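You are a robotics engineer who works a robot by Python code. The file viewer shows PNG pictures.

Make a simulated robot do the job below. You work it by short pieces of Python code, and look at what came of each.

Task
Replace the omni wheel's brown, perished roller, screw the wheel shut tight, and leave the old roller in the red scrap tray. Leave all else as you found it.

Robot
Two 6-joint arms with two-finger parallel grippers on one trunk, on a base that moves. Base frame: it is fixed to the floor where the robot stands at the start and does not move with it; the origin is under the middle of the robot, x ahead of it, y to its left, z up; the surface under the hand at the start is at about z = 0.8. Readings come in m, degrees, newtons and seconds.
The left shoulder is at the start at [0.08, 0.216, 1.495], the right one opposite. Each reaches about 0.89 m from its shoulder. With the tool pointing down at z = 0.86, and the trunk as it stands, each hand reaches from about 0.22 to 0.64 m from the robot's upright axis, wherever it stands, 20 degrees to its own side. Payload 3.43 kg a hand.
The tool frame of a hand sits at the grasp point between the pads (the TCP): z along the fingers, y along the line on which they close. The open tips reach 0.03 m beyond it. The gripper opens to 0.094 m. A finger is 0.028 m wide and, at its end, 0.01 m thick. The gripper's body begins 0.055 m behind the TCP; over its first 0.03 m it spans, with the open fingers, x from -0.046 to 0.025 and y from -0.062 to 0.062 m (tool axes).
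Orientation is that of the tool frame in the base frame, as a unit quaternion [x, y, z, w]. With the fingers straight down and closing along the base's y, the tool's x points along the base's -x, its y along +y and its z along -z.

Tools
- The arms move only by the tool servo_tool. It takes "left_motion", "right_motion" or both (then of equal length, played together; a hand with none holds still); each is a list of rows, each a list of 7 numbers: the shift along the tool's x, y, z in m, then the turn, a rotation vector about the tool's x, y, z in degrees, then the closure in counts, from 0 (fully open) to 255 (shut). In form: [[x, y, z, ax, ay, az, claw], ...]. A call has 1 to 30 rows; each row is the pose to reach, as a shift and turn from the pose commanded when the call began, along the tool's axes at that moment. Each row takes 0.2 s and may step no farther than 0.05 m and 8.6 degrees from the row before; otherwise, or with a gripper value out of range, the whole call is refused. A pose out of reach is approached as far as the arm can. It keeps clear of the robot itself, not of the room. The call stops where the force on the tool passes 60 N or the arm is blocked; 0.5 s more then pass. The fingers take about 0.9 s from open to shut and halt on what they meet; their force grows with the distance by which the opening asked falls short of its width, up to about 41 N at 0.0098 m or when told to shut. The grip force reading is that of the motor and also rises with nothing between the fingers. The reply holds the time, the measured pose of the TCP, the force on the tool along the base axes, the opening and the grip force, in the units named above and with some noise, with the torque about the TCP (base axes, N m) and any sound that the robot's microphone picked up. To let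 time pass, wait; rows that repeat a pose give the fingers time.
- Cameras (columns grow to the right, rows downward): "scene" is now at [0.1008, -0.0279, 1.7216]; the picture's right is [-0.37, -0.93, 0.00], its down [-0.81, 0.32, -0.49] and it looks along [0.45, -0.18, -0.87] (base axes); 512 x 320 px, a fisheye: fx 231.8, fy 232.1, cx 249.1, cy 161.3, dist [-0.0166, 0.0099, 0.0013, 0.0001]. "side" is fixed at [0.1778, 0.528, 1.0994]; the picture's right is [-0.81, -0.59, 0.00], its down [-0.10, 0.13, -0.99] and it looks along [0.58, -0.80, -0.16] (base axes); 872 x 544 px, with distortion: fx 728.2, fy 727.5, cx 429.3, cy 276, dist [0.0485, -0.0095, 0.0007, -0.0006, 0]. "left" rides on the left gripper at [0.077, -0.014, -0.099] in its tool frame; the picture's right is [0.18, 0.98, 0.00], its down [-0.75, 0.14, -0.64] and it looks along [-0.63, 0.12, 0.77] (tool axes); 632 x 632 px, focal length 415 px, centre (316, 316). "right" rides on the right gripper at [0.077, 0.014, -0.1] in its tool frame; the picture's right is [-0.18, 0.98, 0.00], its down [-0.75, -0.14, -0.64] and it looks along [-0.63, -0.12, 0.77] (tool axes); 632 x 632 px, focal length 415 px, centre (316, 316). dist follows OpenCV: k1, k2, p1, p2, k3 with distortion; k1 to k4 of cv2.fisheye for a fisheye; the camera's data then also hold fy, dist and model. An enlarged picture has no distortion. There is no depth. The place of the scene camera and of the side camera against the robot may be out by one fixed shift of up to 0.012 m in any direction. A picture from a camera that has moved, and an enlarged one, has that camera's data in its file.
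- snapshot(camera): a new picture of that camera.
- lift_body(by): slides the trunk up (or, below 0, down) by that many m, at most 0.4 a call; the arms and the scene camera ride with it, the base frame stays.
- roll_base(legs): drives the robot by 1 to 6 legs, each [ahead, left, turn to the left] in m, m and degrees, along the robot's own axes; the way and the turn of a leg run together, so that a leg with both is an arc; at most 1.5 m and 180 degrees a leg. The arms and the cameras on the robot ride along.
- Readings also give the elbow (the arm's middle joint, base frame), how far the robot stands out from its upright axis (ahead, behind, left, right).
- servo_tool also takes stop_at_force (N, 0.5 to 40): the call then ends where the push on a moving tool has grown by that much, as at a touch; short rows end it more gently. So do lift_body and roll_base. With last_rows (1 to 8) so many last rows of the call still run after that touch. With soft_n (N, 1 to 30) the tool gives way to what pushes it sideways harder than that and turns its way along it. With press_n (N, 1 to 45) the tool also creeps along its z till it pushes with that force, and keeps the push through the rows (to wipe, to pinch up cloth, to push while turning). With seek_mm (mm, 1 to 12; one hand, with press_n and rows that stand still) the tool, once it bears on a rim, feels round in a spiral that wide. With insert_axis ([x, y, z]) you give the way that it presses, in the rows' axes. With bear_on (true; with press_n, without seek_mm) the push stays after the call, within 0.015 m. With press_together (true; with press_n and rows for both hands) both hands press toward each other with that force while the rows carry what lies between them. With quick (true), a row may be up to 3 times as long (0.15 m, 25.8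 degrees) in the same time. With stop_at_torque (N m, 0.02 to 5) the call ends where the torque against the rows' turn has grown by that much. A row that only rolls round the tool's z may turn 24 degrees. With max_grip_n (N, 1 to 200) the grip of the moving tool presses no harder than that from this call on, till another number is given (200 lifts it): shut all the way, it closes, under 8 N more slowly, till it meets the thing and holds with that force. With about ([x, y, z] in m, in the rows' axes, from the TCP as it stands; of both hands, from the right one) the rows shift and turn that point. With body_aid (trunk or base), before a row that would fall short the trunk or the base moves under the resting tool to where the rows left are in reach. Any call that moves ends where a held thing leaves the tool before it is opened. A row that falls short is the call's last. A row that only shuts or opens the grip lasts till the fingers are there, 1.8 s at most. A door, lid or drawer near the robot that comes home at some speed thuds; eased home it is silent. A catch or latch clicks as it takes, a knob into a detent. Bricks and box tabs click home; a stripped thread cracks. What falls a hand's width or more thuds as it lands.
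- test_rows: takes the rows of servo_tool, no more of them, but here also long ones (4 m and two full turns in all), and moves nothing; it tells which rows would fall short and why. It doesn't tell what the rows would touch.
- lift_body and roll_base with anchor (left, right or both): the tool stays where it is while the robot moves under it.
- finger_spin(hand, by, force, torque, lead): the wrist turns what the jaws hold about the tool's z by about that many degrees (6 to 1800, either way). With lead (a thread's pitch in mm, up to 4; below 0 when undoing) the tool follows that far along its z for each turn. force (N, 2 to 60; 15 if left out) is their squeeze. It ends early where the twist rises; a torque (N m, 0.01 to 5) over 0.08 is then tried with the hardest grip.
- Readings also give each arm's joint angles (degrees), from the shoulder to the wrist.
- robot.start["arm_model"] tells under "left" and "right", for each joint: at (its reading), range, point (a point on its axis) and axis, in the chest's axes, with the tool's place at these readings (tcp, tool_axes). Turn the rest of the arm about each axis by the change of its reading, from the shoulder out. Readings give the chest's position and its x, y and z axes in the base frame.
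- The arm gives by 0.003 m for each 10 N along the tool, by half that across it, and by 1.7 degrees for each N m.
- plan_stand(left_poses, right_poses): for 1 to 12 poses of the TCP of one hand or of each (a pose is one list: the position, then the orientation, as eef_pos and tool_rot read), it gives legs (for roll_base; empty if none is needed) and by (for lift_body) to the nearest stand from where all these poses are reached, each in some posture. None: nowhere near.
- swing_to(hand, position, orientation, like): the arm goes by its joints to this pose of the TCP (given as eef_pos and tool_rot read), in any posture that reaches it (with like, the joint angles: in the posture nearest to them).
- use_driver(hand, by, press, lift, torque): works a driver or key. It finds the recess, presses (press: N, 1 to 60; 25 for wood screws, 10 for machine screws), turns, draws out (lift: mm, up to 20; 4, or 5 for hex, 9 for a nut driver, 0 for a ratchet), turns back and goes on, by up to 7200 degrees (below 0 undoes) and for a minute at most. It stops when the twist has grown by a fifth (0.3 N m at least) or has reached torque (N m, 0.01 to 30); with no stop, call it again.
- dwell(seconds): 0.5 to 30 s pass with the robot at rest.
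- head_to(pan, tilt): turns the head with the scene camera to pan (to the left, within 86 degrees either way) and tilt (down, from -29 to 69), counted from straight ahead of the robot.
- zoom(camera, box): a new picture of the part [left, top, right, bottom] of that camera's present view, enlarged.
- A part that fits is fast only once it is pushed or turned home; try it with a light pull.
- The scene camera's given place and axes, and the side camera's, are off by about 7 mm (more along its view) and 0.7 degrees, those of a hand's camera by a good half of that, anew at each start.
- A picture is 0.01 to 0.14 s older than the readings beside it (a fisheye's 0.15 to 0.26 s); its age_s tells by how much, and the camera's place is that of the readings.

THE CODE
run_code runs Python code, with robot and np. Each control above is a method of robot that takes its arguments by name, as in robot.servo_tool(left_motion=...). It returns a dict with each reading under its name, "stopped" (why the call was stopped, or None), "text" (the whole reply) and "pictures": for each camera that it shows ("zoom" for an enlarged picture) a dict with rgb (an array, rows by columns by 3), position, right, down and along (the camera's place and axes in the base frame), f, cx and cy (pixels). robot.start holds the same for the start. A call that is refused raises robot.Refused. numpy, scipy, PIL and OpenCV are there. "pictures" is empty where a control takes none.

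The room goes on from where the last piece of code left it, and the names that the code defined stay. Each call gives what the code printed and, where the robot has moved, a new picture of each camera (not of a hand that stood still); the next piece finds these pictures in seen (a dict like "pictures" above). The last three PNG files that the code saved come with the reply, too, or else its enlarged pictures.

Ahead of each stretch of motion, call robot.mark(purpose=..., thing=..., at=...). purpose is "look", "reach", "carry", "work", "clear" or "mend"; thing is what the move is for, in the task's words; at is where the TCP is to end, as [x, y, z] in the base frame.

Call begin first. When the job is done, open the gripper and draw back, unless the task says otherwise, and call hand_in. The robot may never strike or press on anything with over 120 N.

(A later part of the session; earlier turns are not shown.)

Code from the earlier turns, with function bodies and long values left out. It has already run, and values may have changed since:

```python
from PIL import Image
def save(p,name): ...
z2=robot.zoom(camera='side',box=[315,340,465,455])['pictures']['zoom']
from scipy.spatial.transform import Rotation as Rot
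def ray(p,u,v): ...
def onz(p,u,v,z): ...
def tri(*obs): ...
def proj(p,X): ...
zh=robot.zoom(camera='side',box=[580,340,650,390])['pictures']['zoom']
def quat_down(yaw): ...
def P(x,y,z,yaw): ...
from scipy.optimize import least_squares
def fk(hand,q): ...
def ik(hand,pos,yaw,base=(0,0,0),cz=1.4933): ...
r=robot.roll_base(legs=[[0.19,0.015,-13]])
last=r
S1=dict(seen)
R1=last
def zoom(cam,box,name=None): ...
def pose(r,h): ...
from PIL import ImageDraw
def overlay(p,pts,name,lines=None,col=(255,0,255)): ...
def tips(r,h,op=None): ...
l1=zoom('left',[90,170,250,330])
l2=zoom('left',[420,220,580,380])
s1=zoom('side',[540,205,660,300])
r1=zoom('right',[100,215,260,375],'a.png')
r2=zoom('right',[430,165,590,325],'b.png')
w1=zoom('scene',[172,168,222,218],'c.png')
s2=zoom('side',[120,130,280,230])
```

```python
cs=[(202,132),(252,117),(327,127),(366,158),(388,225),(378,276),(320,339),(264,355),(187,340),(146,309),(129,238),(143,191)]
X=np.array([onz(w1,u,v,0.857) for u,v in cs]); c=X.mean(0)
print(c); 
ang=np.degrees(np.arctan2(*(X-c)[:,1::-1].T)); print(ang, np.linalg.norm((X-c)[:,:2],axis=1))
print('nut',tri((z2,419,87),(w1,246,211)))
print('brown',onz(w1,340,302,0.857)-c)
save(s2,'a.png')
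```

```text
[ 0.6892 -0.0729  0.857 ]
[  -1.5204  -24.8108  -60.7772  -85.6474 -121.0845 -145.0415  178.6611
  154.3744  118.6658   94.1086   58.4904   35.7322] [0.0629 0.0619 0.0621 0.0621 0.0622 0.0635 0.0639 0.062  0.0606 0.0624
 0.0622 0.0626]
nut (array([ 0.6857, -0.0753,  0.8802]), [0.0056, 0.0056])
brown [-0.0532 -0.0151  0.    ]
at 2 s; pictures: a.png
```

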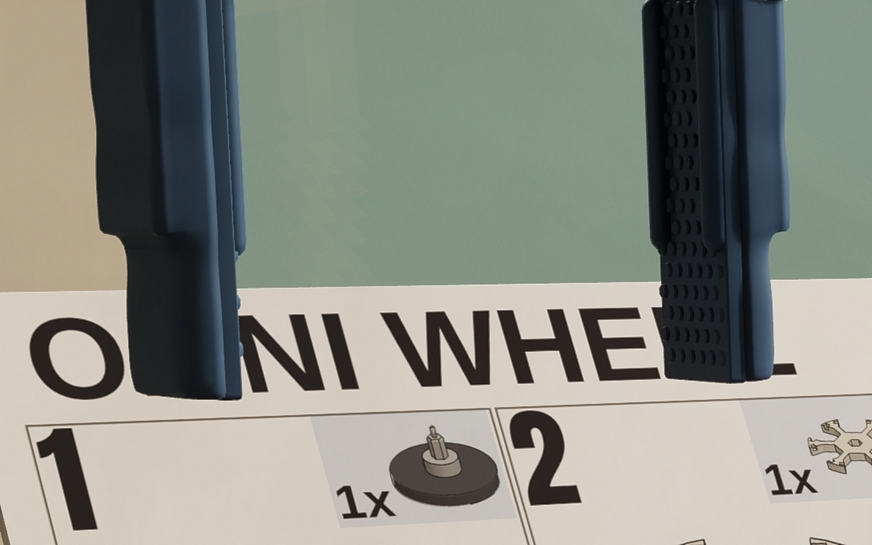

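```python
CL={'left':0,'right':0}
def Rdown(yaw): return Rot.from_quat(quat_down(yaw)).as_matrix()
def claw(op): return float(np.clip(255*(1-op/0.094),0,255))
def path_rows(h,wps,Rt=None,c=None,vmax=0.03,n=None,start=None,cspan=(0,1),rspan=(0,1),hold=0):
    # smooth path through waypoints (base frame), from the measured pose
    p0,R0=start or pose(last,h)
    W=np.array([p0]+[np.array(w,float) for w in wps])
    if len(W)>2:   # round the corners
        for _ in range(3):
            N=[W[0]]
            for i in range(len(W)-1):
                if i>0: N.append(0.75*W[i]+0.25*W[i+1])
                if i<len(W)-2: N.append(0.25*W[i]+0.75*W[i+1])
            N.append(W[-1]); W=np.array(N)
    s=np.r_[0,np.cumsum(np.linalg.norm(np.diff(W,axis=0),axis=1))]
    rv=Rot.from_matrix(R0.T@(R0 if Rt is None else Rt)).as_rotvec(degrees=True)
    if n is None: n=int(max(2,np.ceil(1.5*s[-1]/vmax),np.ceil(1.55*np.linalg.norm(rv)/8.3/(rspan[1]-rspan[0]))))
    n=min(n,30-hold)
    c0=CL[h]; c=c0 if c is None else c; rows=[]
    sm=lambda t:(lambda t:3*t*t-2*t**3)(np.clip(t,0,1))
    for i in range(1,n+1):
        t=i/n; u=sm(t)
        p=np.array([np.interp(u*s[-1],s,W[:,k]) for k in range(3)]) if s[-1]>0 else p0
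        ur=sm((t-rspan[0])/(rspan[1]-rspan[0]))
        cc=c0+(c-c0)*np.clip((t-cspan[0])/(cspan[1]-cspan[0]),0,1)
        rows.append([float(x) for x in np.r_[R0.T@(p-p0),rv*ur,round(cc)]])
    return rows+[rows[-1]]*hold
def show(r,hands=('left','right')):
    print('t',r['time'],'stopped',r['stopped'])
    for h in hands:
        p,Rm=pose(r,h); e=Rot.from_matrix(Rm@Rdown(0).T).as_euler('zyx',degrees=True)
        print(h,p,'yaw,pitch,roll',np.round(e,2),'F',r[h+'_force'],'T',r[h+'_torque'],'op',r[h+'_opening'],'grip',r[h+'_grip_force'])
    ex=[l for l in r['text'].split('\n') if not any(l.startswith(k) for k in('time','left_','right_','trunk','robot x','stands','chest','head pan'))]
    if ex: print('\n'.join(ex))
def servo(left=None,right=None,**kw):
    global last
    a={}
    if left is not None: a['left_motion']=left
    if right is not None: a['right_motion']=right
    r=robot.servo_tool(**a,**kw); last=r
    if left is not None: CL['left']=left[-1][6]
    if right is not None: CL['right']=right[-1][6]
    show(r,[h for h,m in(('left',left),('right',right)) if m is not None]); return r
robot.mark(purpose='reach',thing="the wheel's nut",at=[0.685,-0.073,0.985])
servo(left=path_rows('left',[[0.71,-0.05,1.05],[0.685,-0.073,0.985]],Rdown(-13),c=claw(0.06)))
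R2=last
```

```text
t 5.1 stopped None
left [ 0.6838 -0.0714  0.9841] yaw,pitch,roll [-12.63   0.11   0.01] F [0.0, -0.2, -0.6] T [0.0, -0.01, -0.02] op 0.0601 grip 0.1
left joints allow a turn about the tool's z of: [190.0, -150.0]
at 5 s; pictures: scene, left, side
```

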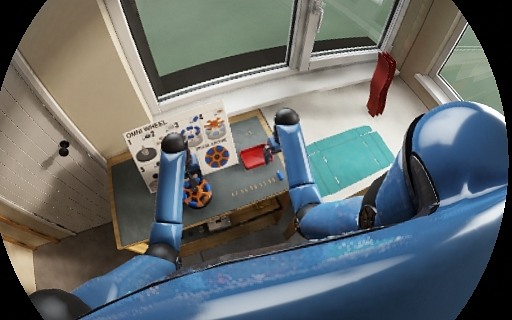

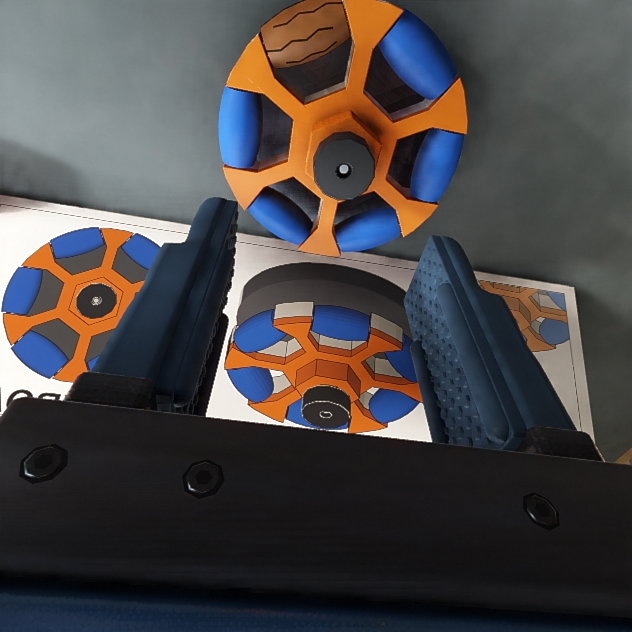

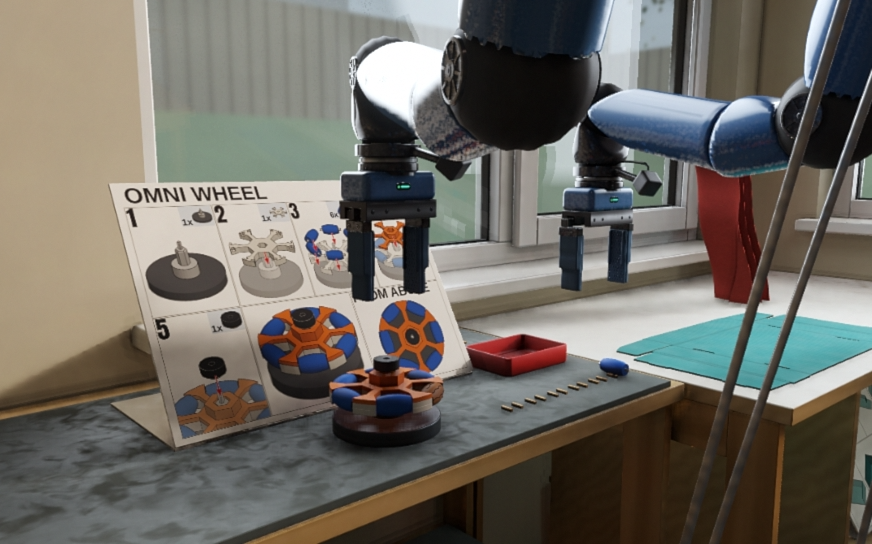

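```python
S2=dict(seen)
l3=zoom('left',[210,0,480,270],'a.png')
l4=zoom('left',[190,130,450,390],'b.png')
s3=zoom('side',[330,240,450,315],'c.png')
```

```text
at 5 s; pictures: a.png, b.png, c.png
```

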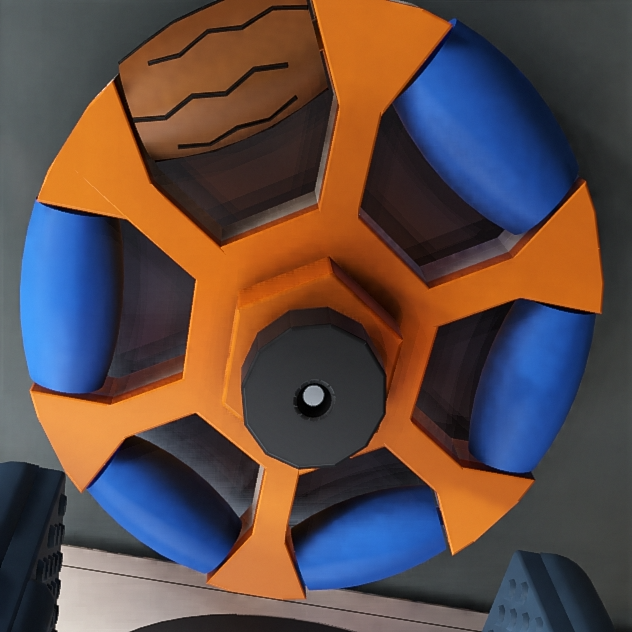

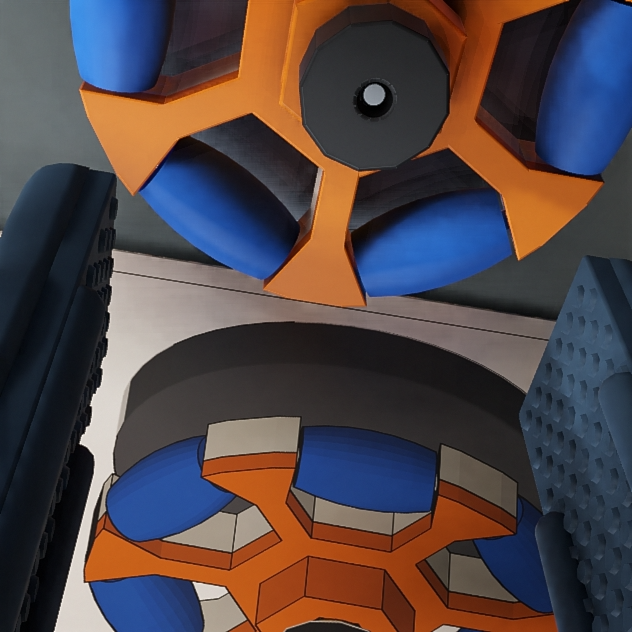

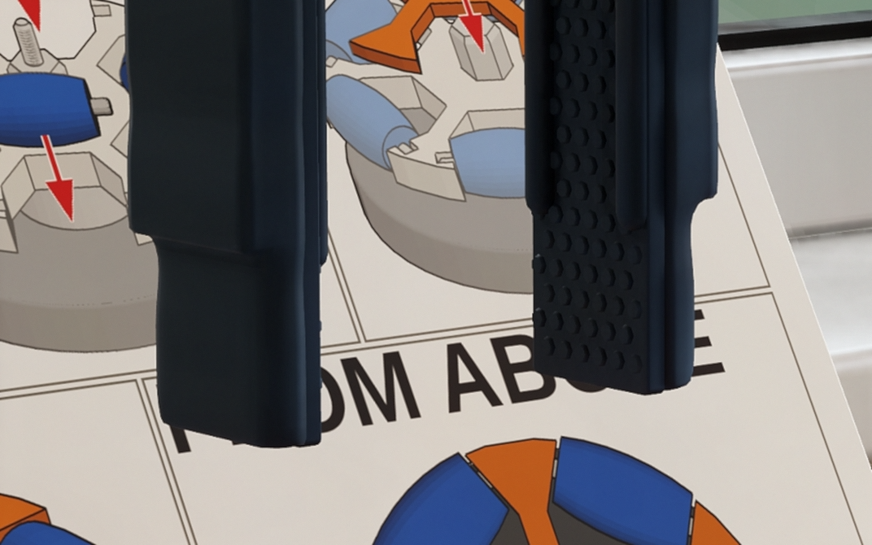

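```python
s4=zoom('side',[322,345,452,426],'a.png')
w2=zoom('scene',[172,165,222,215],'b.png')
r3=zoom('right',[250,10,420,180],'c.png')
```

```text
at 5 s; pictures: a.png, b.png, c.png
```

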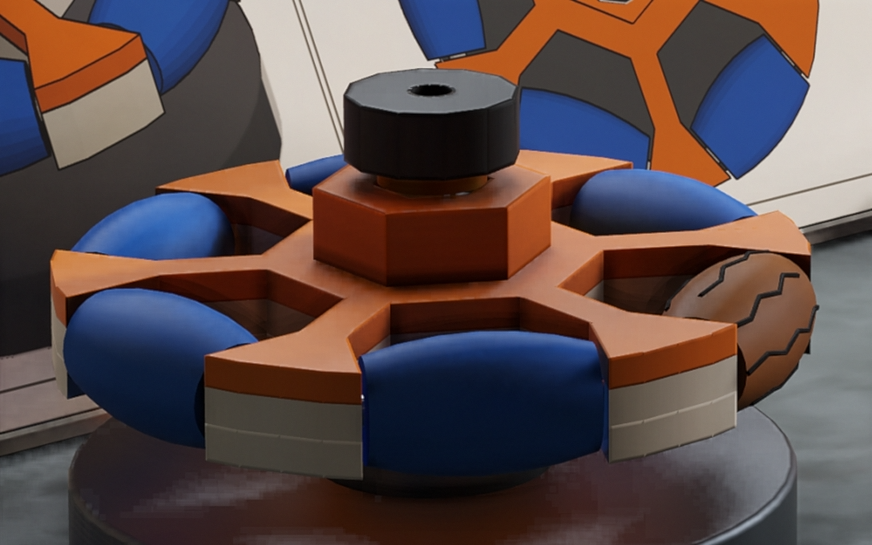

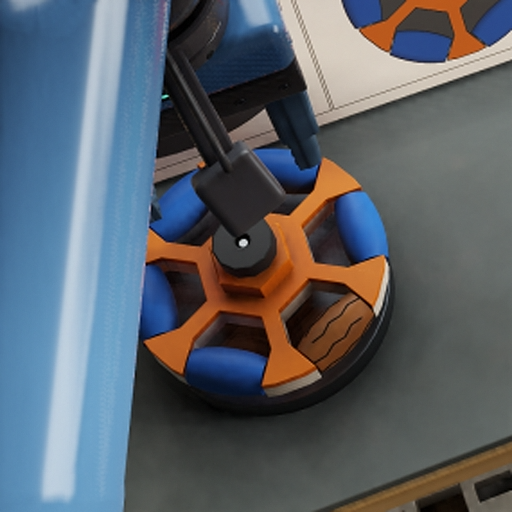

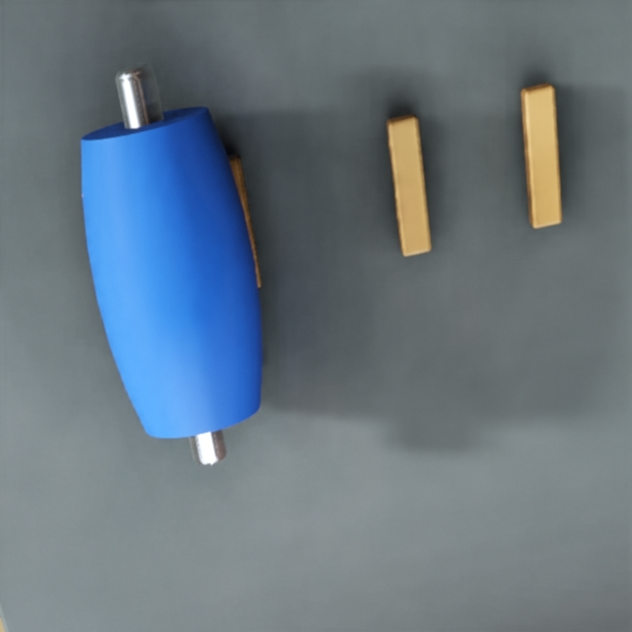

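```python
OBS=[]  # (cam,pic,fn(params)->3D,u,v,sigma in px)
PAR=dict(cx=.685,cy=-.075,zt=.86,th=-13,Ro=.0625,al=12,Ri=.025,be=9,Rh=.02,zh=.012,zn=.027,t1=.005,t2=.017,hw=.014,g=.002,tz=.03)
PRI=dict(hw=(.0138,.0005),g=(.002,.002),tz=(.03,.0004))
for c,(st,sr) in dict(side=(.007,.7),scene=(.007,.7),left=(.004,.4),right=(.004,.4)).items():
    for k in range(3):
        PAR[f'{c}t{k}']=0;PRI[f'{c}t{k}']=(0,st*(1.3 if k==2 else .8));PAR[f'{c}r{k}']=0;PRI[f'{c}r{k}']=(0,sr*.8)
def cor(p,cam,Q=None):
    Q=Q or PAR
    A=np.array([p['right'],p['down'],p['along']]).T
    A2=A@Rot.from_rotvec([Q[f'{cam}r{k}'] for k in range(3)],degrees=True).as_matrix()
    q=dict(p);q['position']=np.array(p['position'])+A@np.array([Q[f'{cam}t{k}'] for k in range(3)])
    q['right'],q['down'],q['along']=A2.T;return q
def pol(Q,r,a,dz,s=''):
    a=np.radians(Q['th'+s]+a);return np.array([Q['cx'+s]+r*np.cos(a),Q['cy'+s]+r*np.sin(a),Q['zt']+dz])
def Wo(k,sg,dz=None,s=''): return lambda Q:pol(Q,Q['Ro'],60*k+sg*Q['al'],-Q[dz] if dz else 0,s)
def Wi(k,sg,dz=None,s=''): return lambda Q:pol(Q,Q['Ri'],60*k+sg*Q['be'],-Q[dz] if dz else 0,s)
def Wh(k,top,s=''): return lambda Q:pol(Q,Q['Rh'],60*k,Q['zh']*top,s)
def Wn(s=''): return lambda Q:pol(Q,0,0,Q['zn'],s)
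def Ft(r,h,sx,sy):
    p,Rm=pose(r,h);op=r[h+'_opening'];return lambda Q:p+Rm@np.array([sx*Q['hw'],sy*(op/2+Q['g']),Q['tz']])
def Pt(name,init):
    for k in range(3): PAR.setdefault(f'{name}{k}',init[k])
    return lambda Q:np.array([Q[f'{name}{k}'] for k in range(3)])
def add(cam,p,L,s=1.5):
    m={k:v for k,v in p.items() if k!='rgb'}
    for fn,u,v in L: OBS.append((cam,m,fn,u,v,s))
add('left',l3,[(Wo(0,-1),207,580),(Wo(0,1),305,599),(Wo(1,-1),453,555),(Wo(1,1),534,479),(Wo(2,-1),601,313),(Wo(2,1),584,181),(Wo(3,-1),451,23),(Wo(4,-1),116,77),(Wo(4,1),37,200),(Wo(5,-1),31,389),(Wo(5,1),82,492),
 (Wi(0,-1),260,465),(Wi(0,1),298,474),(Wi(1,-1),386,446),(Wi(1,1),411,418),(Wi(2,-1),438,326),(Wi(2,1),428,287),(Wi(3,-1),359,214),(Wi(3,1),318,207),(Wi(4,-1),221,245),(Wi(4,1),196,277),(Wi(5,-1),183,377),(Wi(5,1),196,413),(Wn(),313,399)])
add('side',s4,[(Wo(2,-1),205,355),(Wo(2,1),362,373),(Wo(3,-1),609,360),(Wo(3,1),737,324),(Wo(1,-1),52,251),(Wo(1,1),66,296),(Wo(4,1),779,211),(Wo(0,1),156,188),(Wo(0,-1),280,160),(Wo(5,-1),632,162),
 (Wh(2,1),386,213),(Wh(3,1),508,207),(Wh(4,1),551,177),(Wh(1,1),313,190),(Wh(2,0),386,286),(Wh(3,0),508,279),(Wh(4,0),551,246),(Wh(1,0),314,259),(Wn(),431,90),
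 (Wi(2,1),390,303),(Wi(3,-1),520,297),(Wi(4,-1),604,250),(Wi(1,1),270,269),
 (Wo(2,-1,'t2'),206,460),(Wo(2,1,'t2'),363,479),(Wo(3,-1,'t2'),609,462),(Wo(3,1,'t2'),737,428),(Wo(2,-1,'t1'),205,388),(Wo(2,1,'t1'),362,405),(Wo(3,-1,'t1'),609,390),(Wo(3,1,'t1'),737,355)],2)
add('scene',w1,[(Wo(0,1),202,132),(Wo(0,-1),252,117),(Wo(5,1),327,127),(Wo(5,-1),366,158),(Wo(4,1),388,225),(Wo(4,-1),378,276),(Wo(3,1),320,339),(Wo(3,-1),264,355),(Wo(2,1),187,340),(Wo(2,-1),146,309),(Wo(1,1),129,238),(Wo(1,-1),143,191),(Wn(),246,211)],2)
add('left',l1,[(Ft(R1,'left',1,-1),359,86),(Ft(R1,'left',-1,-1),367,381)],3)
add('left',l2,[(Ft(R1,'left',1,1),238,93),(Ft(R1,'left',-1,1),111,350)],3)
add('right',r1,[(Ft(R1,'right',1,-1),301,93),(Ft(R1,'right',-1,-1),412,342)],3)
add('right',r2,[(Ft(R1,'right',1,1),141,95),(Ft(R1,'right',-1,1),129,400)],3)
add('left',l4,[(Ft(R2,'left',1,-1),116,173),(Ft(R2,'left',1,1),583,256),(Ft(R2,'left',-1,1),519,415)],2)
add('side',s1,[(Ft(R1,'right',-1,-1),476,438),(Ft(R1,'right',1,-1),573,449),(Ft(R1,'right',1,1),326,493)],3)
add('side',s2,[(Ft(R1,'left',-1,-1),664,378),(Ft(R1,'left',1,-1),728,382),(Ft(R1,'left',1,1),242,399)],3)
add('side',s3,[(Ft(R2,'left',-1,-1),535,375),(Ft(R2,'left',1,-1),648,393),(Ft(R2,'left',1,1),321,443)],3)
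st10=Pt('st10_',[.557,-.372,.808]);st9=Pt('st9_',[.56,-.354,.808]);pinN=Pt('pinN',[.53,-.4,.815]);pinF=Pt('pinF',[.58,-.41,.815])
add('right',r3,[(st10,409,187),(st9,542,157),(pinN,131,74),(pinF,210,456)],3)
add('side',zh,[(st10,290,408),(st9,202,437),(pinN,591,333),(pinF,270,256)],4)
def solve(verbose=True):
    keys=list(PAR); x0=np.array([PAR[k] for k in keys],float)
    def res(x):
        Q=dict(zip(keys,x));out=[];cache={}
        for cam,m,fn,u,v,s in OBS:
            if id(m) not in cache: cache[id(m)]=cor(m,cam,Q)
            out+=list((proj(cache[id(m)],fn(Q))-[u,v])/s)
        out+=[(Q[k]-a)/b for k,(a,b) in PRI.items()]
        return np.array(out)
    r=least_squares(res,x0,loss='soft_l1',f_scale=1.5,x_scale='jac')
    PAR.update(zip(keys,r.x)); sd_=np.sqrt(np.diag(np.linalg.pinv(r.jac.T@r.jac)))
    if verbose:
        print(' '.join(f'{k}={v:.4f}±{e:.4f}' for k,v,e in zip(keys,r.x,sd_)))
        e=r.fun[:2*len(OBS)].reshape(-1,2)
        print('rms',np.sqrt((e**2).mean()),[(i,OBS[i][0],OBS[i][3],OBS[i][4],np.round(e[i]*OBS[i][5],1)) for i in range(len(OBS)) if np.linalg.norm(e[i])>2.2])
solve()
```

```text
cx=0.6807±0.0004 cy=-0.0622±0.0003 zt=0.8596±0.0005 th=-12.3336±0.1239 Ro=0.0618±0.0002 al=12.1109±0.0648 Ri=0.0279±0.0001 be=8.4931±0.1937 Rh=0.0195±0.0001 zh=0.0119±0.0002 zn=0.0274±0.0003 t1=0.0052±0.0002 t2=0.0168±0.0002 hw=0.0138±0.0001 g=0.0011±0.0002 tz=0.0299±0.0004 sidet0=-0.0056±0.0016 sider0=0.5403±0.1097 sidet1=0.0027±0.0017 sider1=-0.3098±0.1055 sidet2=0.0009±0.0013 sider2=-0.0778±0.0710 scenet0=-0.0022±0.0048 scener0=-0.3448±0.3052 scenet1=0.0026±0.0050 scener1=-0.2966±0.2947 scenet2=-0.0007±0.0048 scener2=-0.7220±0.3016 leftt0=-0.0013±0.0006 leftr0=-0.1086±0.1900 leftt1=-0.0036±0.0006 leftr1=-0.1044±0.2018 leftt2=0.0093±0.0006 leftr2=-0.1845±0.1384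 rightt0=-0.0005±0.0009 rightr0=0.2078±0.2750 rightt1=0.0014±0.0008 rightr1=-0.1701±0.3018 rightt2=0.0065±0.0008 rightr2=-0.2786±0.1805 st10_0=0.5636±0.0006 st10_1=-0.3723±0.0007 st10_2=0.8120±0.0008 st9_0=0.5674±0.0006 st9_1=-0.3547±0.0007 st9_2=0.8119±0.0008 pinN0=0.5366±0.0006 pinN1=-0.4009±0.0006 pinN2=0.8196±0.0008 pinF0=0.5829±0.0006 pinF1=-0.4103±0.0007 pinF2=0.8197±0.0008
rms 0.7259744436873418 [(11, 'left', 260, 465, array([4.8, 2.6])), (75, 'right', 129, 400, array([-1.1, -7.6])), (76, 'left', 116, 173, array([-3.5, -4.4])), (77, 'left', 583, 256, array([-0.3, -4.9]))]
at 5 s; pictures: none, as the robot has not moved
```

```python
robot.mark(purpose='reach',thing="the wheel's nut",at=[0.6807,-0.0622,0.927])
servo(left=path_rows('left',[[0.6807,-0.0622,0.927]],Rdown(-12.4),c=claw(0.044),n=5))
R3=last
l5=zoom('left',[170,20,530,380],'a.png')
s5=zoom('side',[322,315,452,396],'b.png')
```

```text
t 6.4 stopped None
left [ 0.6805 -0.0649  0.9265] yaw,pitch,roll [-12.63  -0.38   0.3 ] F [-0.4, 0.0, 1.2] T [0.02, 0.01, -0.01] op 0.0441 grip 0.1
left joints allow a turn about the tool's z of: [190.0, -150.0]
at 6 s; pictures: scene, left, side, a.png, b.png
```

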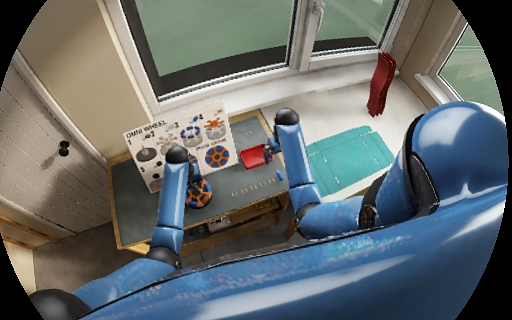

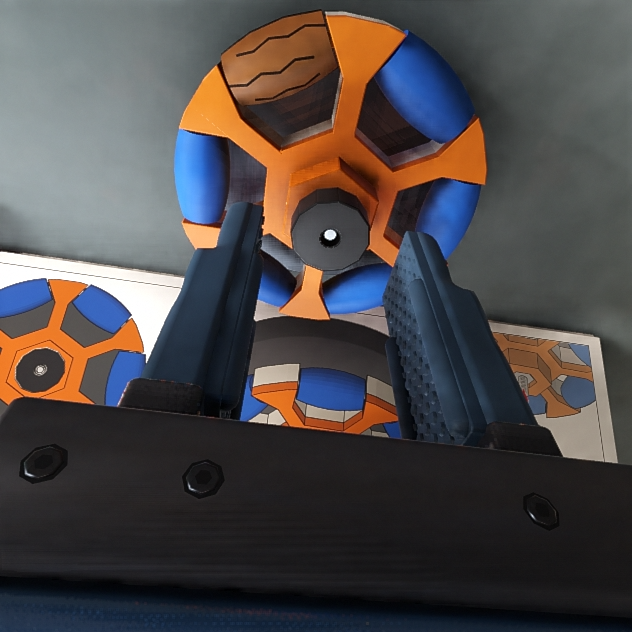

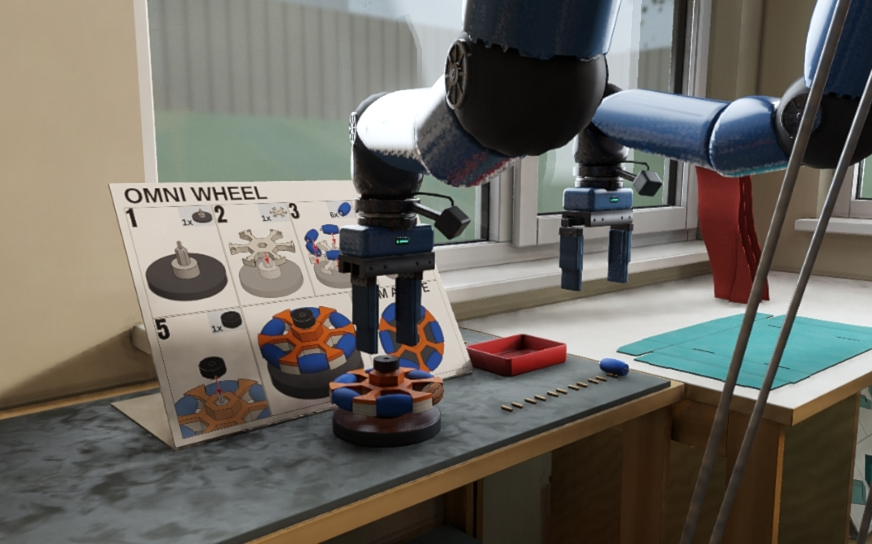

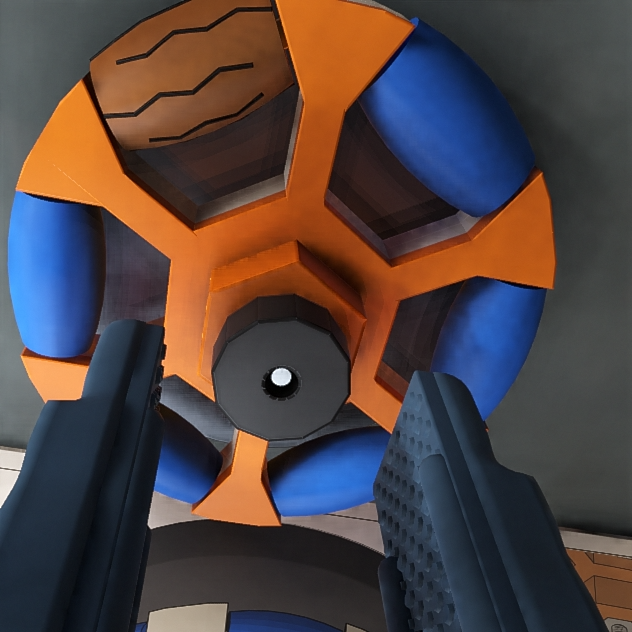

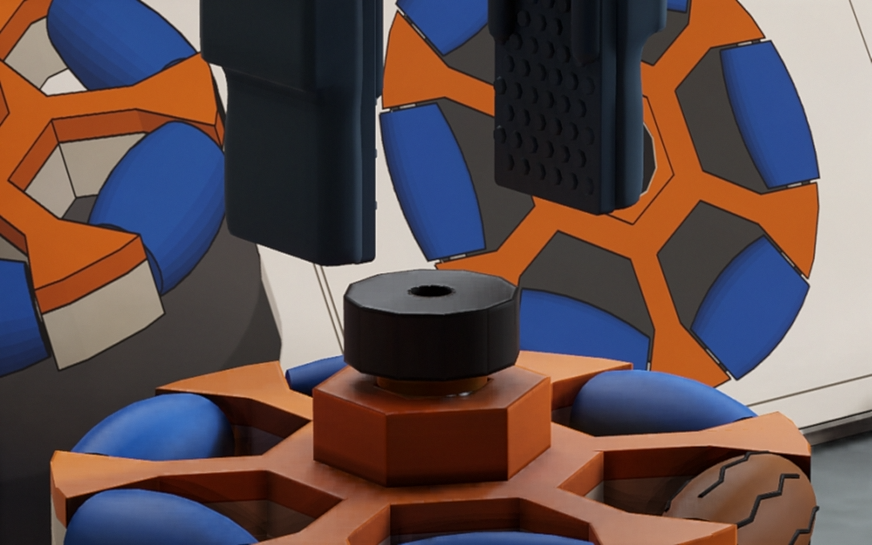

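```python
for i in range(4):
    q=robot.snapshot(camera='left'); print({k:q.get(k) for k in('time','left_eef_pos','left_tool_rot')}, q['pictures']['left']['position'])
add('left',l5,[(Wo(0,-1),192,514),(Wo(0,1),281,526),(Wo(2,-1),553,289),(Wo(2,1),541,170),(Wo(3,-1),413,26),(Wo(4,-1),84,78),(Wo(4,1),16,189),(Wo(5,-1),22,354),
 (Wi(1,1),375,380),(Wi(2,-1),399,300),(Wi(2,1),391,265),(Wi(3,-1),326,195),(Wi(3,1),286,190),(Wi(4,-1),194,229),(Wi(4,1),170,260),(Wn(),280,383),
 (Ft(R3,'left',1,-1),164,326),(Ft(R3,'left',1,1),416,370),(Ft(R3,'left',-1,1),374,487)])
add('side',s5,[(Ft(R3,'left',-1,-1),496,183),(Ft(R3,'left',1,-1),600,214),(Ft(R3,'left',1,1),375,260)],2)
solve()
```

```text
{'time': None, 'left_eef_pos': None, 'left_tool_rot': None} [ 0.6017 -0.064   1.0276]
{'time': None, 'left_eef_pos': None, 'left_tool_rot': None} [ 0.6017 -0.064   1.0276]
{'time': None, 'left_eef_pos': None, 'left_tool_rot': None} [ 0.6017 -0.064   1.0276]
{'time': None, 'left_eef_pos': None, 'left_tool_rot': None} [ 0.6017 -0.064   1.0276]
cx=0.6803±0.0002 cy=-0.0628±0.0002 zt=0.8583±0.0005 th=-12.0863±0.1193 Ro=0.0621±0.0001 al=12.1087±0.0585 Ri=0.0281±0.0001 be=8.5530±0.1632 Rh=0.0196±0.0001 zh=0.0120±0.0002 zn=0.0278±0.0003 t1=0.0052±0.0002 t2=0.0168±0.0002 hw=0.0137±0.0001 g=0.0010±0.0002 tz=0.0300±0.0004 sidet0=-0.0007±0.0015 sider0=0.5612±0.1102 sidet1=0.0036±0.0017 sider1=-0.6023±0.0987 sidet2=-0.0022±0.0012 sider2=-0.1319±0.0726 scenet0=-0.0014±0.0047 scener0=-0.3122±0.3008 scenet1=0.0024±0.0050 scener1=-0.2847±0.2885 scenet2=-0.0034±0.0048 scener2=-0.9523±0.3058 leftt0=-0.0011±0.0003 leftr0=0.3221±0.1037 leftt1=-0.0028±0.0004 leftr1=-0.1960±0.1228 leftt2=0.0100±0.0006 leftr2=-0.4524±0.1059 rightt0=-0.0004±0.0009 rightr0=0.3817±0.3183 rightt1=0.0018±0.0009 rightr1=-0.2213±0.3175 rightt2=0.0069±0.0007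 rightr2=-0.3603±0.1965 st10_0=0.5633±0.0006 st10_1=-0.3724±0.0007 st10_2=0.8114±0.0008 st9_0=0.5670±0.0006 st9_1=-0.3547±0.0007 st9_2=0.8113±0.0008 pinN0=0.5364±0.0006 pinN1=-0.4010±0.0007 pinN2=0.8191±0.0008 pinF0=0.5827±0.0006 pinF1=-0.4104±0.0008 pinF2=0.8191±0.0009
rms 1.0356483347564864 [(0, 'left', 207, 580, array([-1.1,  3.2])), (7, 'left', 116, 77, array([-3.3,  0.8])), (11, 'left', 260, 465, array([4.5, 3.1])), (70, 'left', 238, 93, array([3.9, 9.2])), (74, 'right', 141, 95, array([1.3, 6.6])), (75, 'right', 129, 400, array([-0.8, -7.3])), (76, 'left', 116, 173, array([-2.2, -4.2])), (85, 'side', 535, 375, array([-4.5, -6.6])), (87, 'side', 321, 443, array([-7.9, -2.7])), (107, 'left', 326, 195, array([-1.4,  8.2])), (108, 'left', 286, 190, array([-0.5,  5.7])), (113, 'left', 416, 370, array([-6.5, -1.5])), (114, 'left', 374, 487, array([-6.5, -2.2])), (116, 'side', 600, 214, array([-0.3,  4.5]))]
at 6 s; pictures: none, as the robot has not moved
```

```python
HP={}
def hp(r,h):
    key=f"{h[0]}{r['time']}_"
    if key not in HP:
        HP[key]=(pose(r,h),r[h+'_opening'])
        for k in range(3):
            PAR[f'{key}t{k}']=0;PRI[f'{key}t{k}']=(0,.0006);PAR[f'{key}r{k}']=0;PRI[f'{key}r{k}']=(0,.15)
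        PAR[key+'o']=0;PRI[key+'o']=(0,.0002)
    return key
def tpose(key,Q=None):
    Q=Q or PAR;(p,Rm),op=HP[key]
    return p+np.array([Q[f'{key}t{k}'] for k in range(3)]),Rot.from_rotvec([Q[f'{key}r{k}'] for k in range(3)],degrees=True).as_matrix()@Rm
def Ft(r,h,sx,sy):
    key=hp(r,h)
    def f(Q):
        p,Rm=tpose(key,Q);return p+Rm@np.array([sx*Q['hw'],sy*((HP[key][1]+Q[key+'o'])/2+Q['g']),Q['tz']])
    return f
_cor=cor
def cor(p,cam,Q=None):
    Q=Q or PAR;q=_cor(p,cam,Q)
    if p.get('key'):
        (p0,R0),_=HP[p['key']];p1,R1_=tpose(p['key'],Q);D=R1_@R0.T
        q['position']=p1+D@(q['position']-p0)
        for k in('right','down','along'):q[k]=D@q[k]
    return q
for p,r,h in[(l1,R1,'left'),(l2,R1,'left'),(r1,R1,'right'),(r2,R1,'right'),(r3,R1,'right'),(l3,R2,'left'),(l4,R2,'left'),(l5,R3,'left')]: p['key']=hp(r,h)
old=OBS;OBS=[]
for cam,m,fn,u,v,s in old:
    if cam in('left','right'):
        for p in(l1,l2,r1,r2,r3,l3,l4,l5):
            if p['f']==m['f'] and p['cx']==m['cx'] and np.allclose(p['position'],m['position']): m['key']=p['key']
    if not fn.__qualname__.startswith('Ft'): OBS.append((cam,m,fn,u,v,s))
add('left',l1,[(Ft(R1,'left',1,-1),359,86),(Ft(R1,'left',-1,-1),367,381)],3)
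add('left',l2,[(Ft(R1,'left',1,1),238,93),(Ft(R1,'left',-1,1),111,350)],3)
add('right',r1,[(Ft(R1,'right',1,-1),301,93),(Ft(R1,'right',-1,-1),412,342)],3)
add('right',r2,[(Ft(R1,'right',1,1),141,95),(Ft(R1,'right',-1,1),129,400)],3)
add('left',l4,[(Ft(R2,'left',1,-1),116,173),(Ft(R2,'left',1,1),583,256),(Ft(R2,'left',-1,1),519,415)],2)
add('side',s1,[(Ft(R1,'right',-1,-1),476,438),(Ft(R1,'right',1,-1),573,449),(Ft(R1,'right',1,1),326,493)],3)
add('side',s2,[(Ft(R1,'left',-1,-1),664,378),(Ft(R1,'left',1,-1),728,382),(Ft(R1,'left',1,1),242,399)],3)
add('side',s3,[(Ft(R2,'left',-1,-1),535,375),(Ft(R2,'left',1,-1),648,393),(Ft(R2,'left',1,1),321,443)],3)
add('left',l5,[(Ft(R3,'left',1,-1),164,326),(Ft(R3,'left',1,1),416,370),(Ft(R3,'left',-1,1),374,487)],2)
add('side',s5,[(Ft(R3,'left',-1,-1),496,183),(Ft(R3,'left',1,-1),600,214),(Ft(R3,'left',1,1),375,260)],2)
solve()
p,Rm=tpose(hp(R3,'left'));print('nut top in tool',Rm.T@(Wn()(PAR)-p),'hand',p)
```

```text
cx=0.6807±0.0005 cy=-0.0628±0.0005 zt=0.8586±0.0007 th=-12.1735±0.1514 Ro=0.0620±0.0002 al=12.1113±0.0576 Ri=0.0281±0.0001 be=8.5489±0.1625 Rh=0.0196±0.0002 zh=0.0119±0.0002 zn=0.0276±0.0003 t1=0.0052±0.0002 t2=0.0168±0.0002 hw=0.0137±0.0001 g=0.0009±0.0002 tz=0.0299±0.0004 sidet0=-0.0033±0.0023 sider0=0.5141±0.1159 sidet1=0.0027±0.0018 sider1=-0.4447±0.1456 sidet2=-0.0013±0.0020 sider2=-0.1515±0.0860 scenet0=-0.0016±0.0047 scener0=-0.3122±0.3019 scenet1=0.0024±0.0050 scener1=-0.2853±0.2902 scenet2=-0.0026±0.0050 scener2=-0.8692±0.3155 leftt0=-0.0015±0.0005 leftr0=0.0348±0.1938 leftt1=-0.0036±0.0006 leftr1=-0.0567±0.1952 leftt2=0.0102±0.0006 leftr2=-0.2599±0.1443 rightt0=-0.0005±0.0009 rightr0=0.2793±0.3042 rightt1=0.0015±0.0009 rightr1=-0.1900±0.3096 rightt2=0.0070±0.0008 rightr2=-0.3060±0.1945 st10_0=0.5631±0.0008 st10_1=-0.3725±0.0010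 st10_2=0.8116±0.0009 st9_0=0.5669±0.0008 st9_1=-0.3549±0.0010 st9_2=0.8115±0.0009 pinN0=0.5362±0.0009 pinN1=-0.4011±0.0010 pinN2=0.8193±0.0010 pinF0=0.5825±0.0009 pinF1=-0.4105±0.0010 pinF2=0.8193±0.0010 l2.3_t0=0.0003±0.0006 l2.3_r0=0.0170±0.1414 l2.3_t1=0.0003±0.0006 l2.3_r1=-0.0103±0.1495 l2.3_t2=-0.0005±0.0006 l2.3_r2=0.0189±0.1480 l2.3_o=-0.0000±0.0002 r2.3_t0=-0.0003±0.0006 r2.3_r0=-0.0172±0.1444 r2.3_t1=-0.0001±0.0006 r2.3_r1=0.0699±0.1527 r2.3_t2=-0.0002±0.0005 r2.3_r2=0.0182±0.1448 r2.3_o=0.0000±0.0002 l5.1_t0=-0.0004±0.0005 l5.1_r0=-0.0281±0.1310 l5.1_t1=-0.0003±0.0005 l5.1_r1=-0.0710±0.1395 l5.1_t2=0.0002±0.0004 l5.1_r2=0.0469±0.1174 l5.1_o=-0.0001±0.0002 l6.4_t0=0.0004±0.0005 l6.4_r0=-0.0549±0.1391 l6.4_t1=-0.0000±0.0004 l6.4_r1=0.1127±0.1594 l6.4_t2=0.0005±0.0004 l6.4_r2=-0.0245±0.1176 l6.4_o=0.0001±0.0002
rms 0.9059530176067676 [(11, 'left', 260, 465, array([4.5, 3.1])), (87, 'left', 326, 195, array([-1.8,  7.5])), (88, 'left', 286, 190, array([-0.8,  5. ])), (94, 'left', 238, 93, array([4.1, 7.5])), (99, 'right', 129, 400, array([-1. , -7.8])), (109, 'side', 535, 375, array([-0.8, -7.1])), (113, 'left', 416, 370, array([-6.4, -1.8])), (114, 'left', 374, 487, array([-6.4, -2.5]))]
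nut top in tool [0.0008 0.0018 0.0407] hand [ 0.6809 -0.0649  0.927 ]
at 6 s; pictures: none, as the robot has not moved
```

```python
p,Rm=pose(last,'left')
tgt=p+Rm@np.array([0.0008,0.0014,0.0222])
robot.mark(purpose='reach',thing="the wheel's nut",at=[float(x) for x in tgt])
rows=path_rows('left',[tgt],Rdown(-12.4),c=claw(0.038),n=4)
rows.append(rows[-1][:6]+[255])
servo(left=rows,max_grip_n=30)
R4=last
l6=zoom('left',[170,20,530,380],'a.png')
s6=zoom('side',[322,335,452,416],'b.png')
```

```text
t 9.6 stopped None
left [ 0.6802 -0.0621  0.9052] yaw,pitch,roll [-12.74  -0.18  -0.48] F [-0.6, -4.4, -0.4] T [0.03, -0.04, 0.02] op 0.0275 grip 24.0
left joints allow a turn about the tool's z of: [190.0, -150.0]
at 10 s; pictures: scene, left, side, a.png, b.png
```

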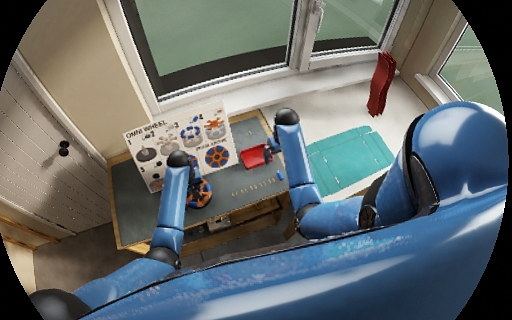

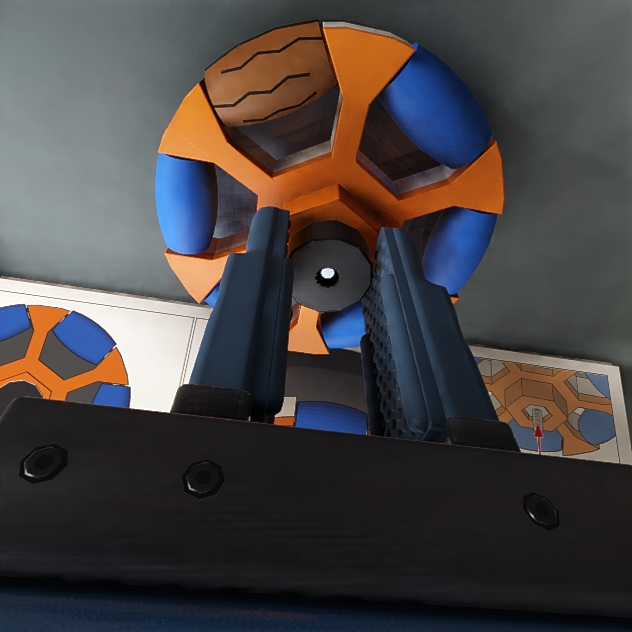

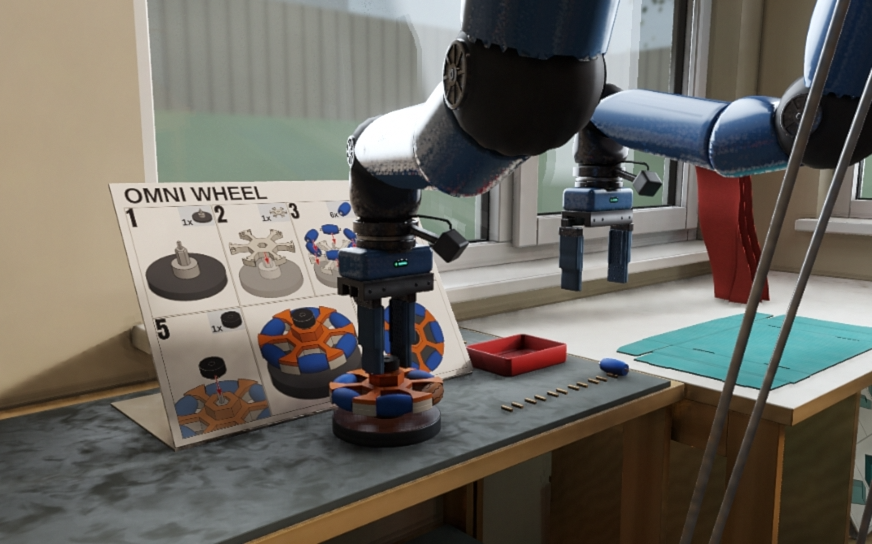

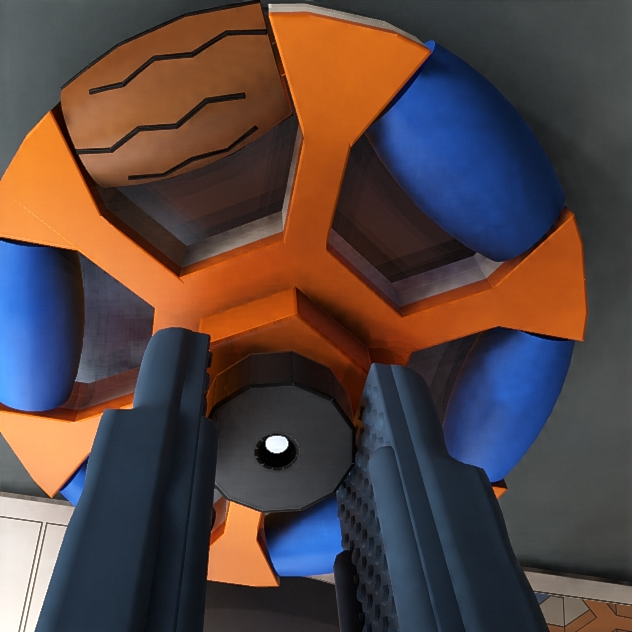

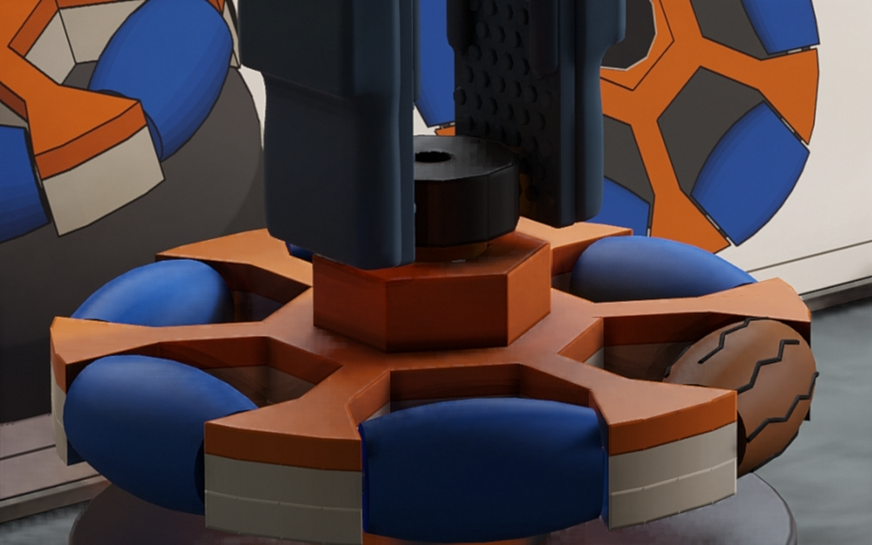

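```python
robot.mark(purpose='work',thing="unscrew the wheel's nut",at=[0.6803,-0.0626,0.905])
rows=[[0,-0.0006,0,0,0,-a,255] for a in (4,10,16,22)]
servo(left=rows,max_grip_n=200)
R5=last
s7=zoom('side',[322,335,452,416],'b.png')
```

```text
t 10.8 stopped None
left [ 0.6805 -0.0624  0.9055] yaw,pitch,roll [ 9.52 -0.02 -0.23] F [-0.6, -3.0, -0.5] T [-0.01, -0.01, -0.25] op 0.0261 grip 33.5
left joints allow a turn about the tool's z of: [210.0, -120.0]
at 11 s; pictures: scene, left, side, b.png
```

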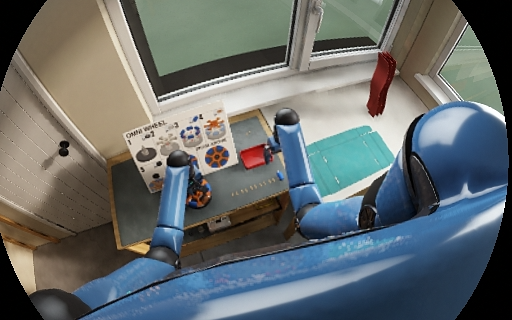

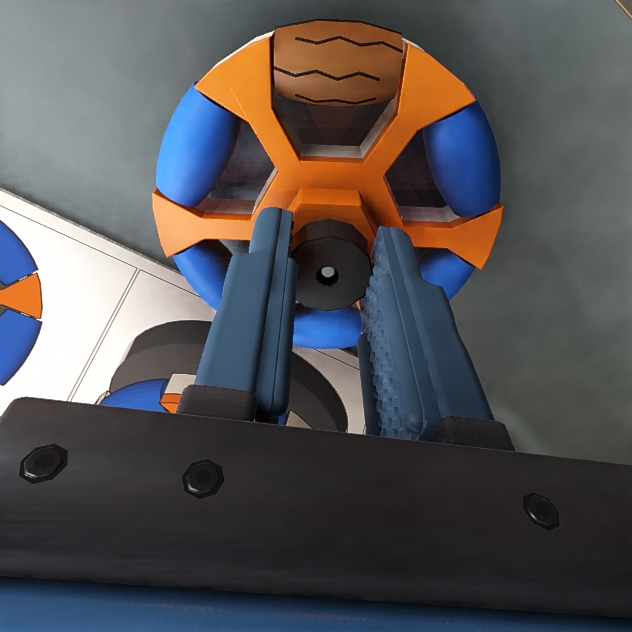

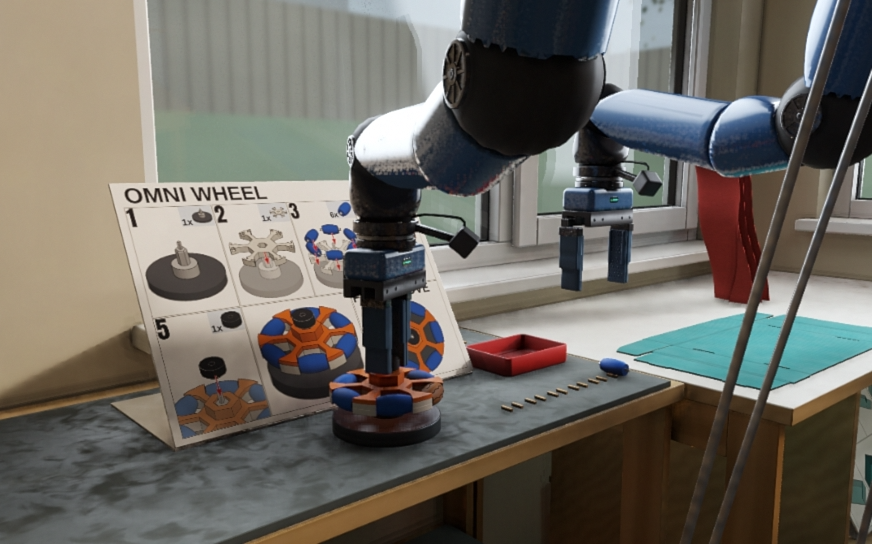

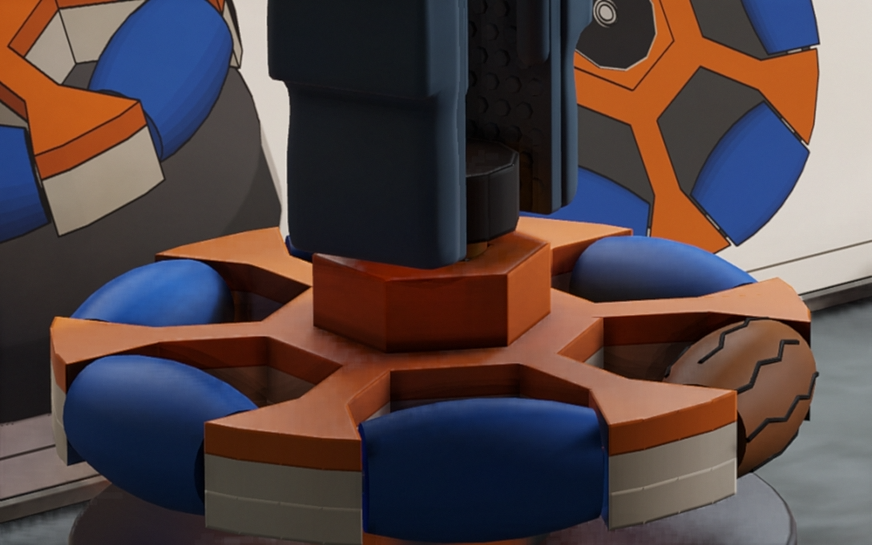

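```python
r=robot.finger_spin(hand='left',by=-360,force=25,lead=-1.0); last=r; show(r,['left'])
R6=last
s8=zoom('side',[322,335,452,416],'b.png')
l8=zoom('left',[220,160,440,380],'a.png')
```

```text
t 41.7 stopped None
left [ 0.6816 -0.0617  0.9067] yaw,pitch,roll [10.21 -0.18 -0.67] F [0.1, -0.5, -0.7] T [-0.01, 0.02, 0.02] op 0.0408 grip 0.0
fingers rolled: -360.0
strokes: 4
at 42 s; pictures: scene, left, side, b.png, a.png
```

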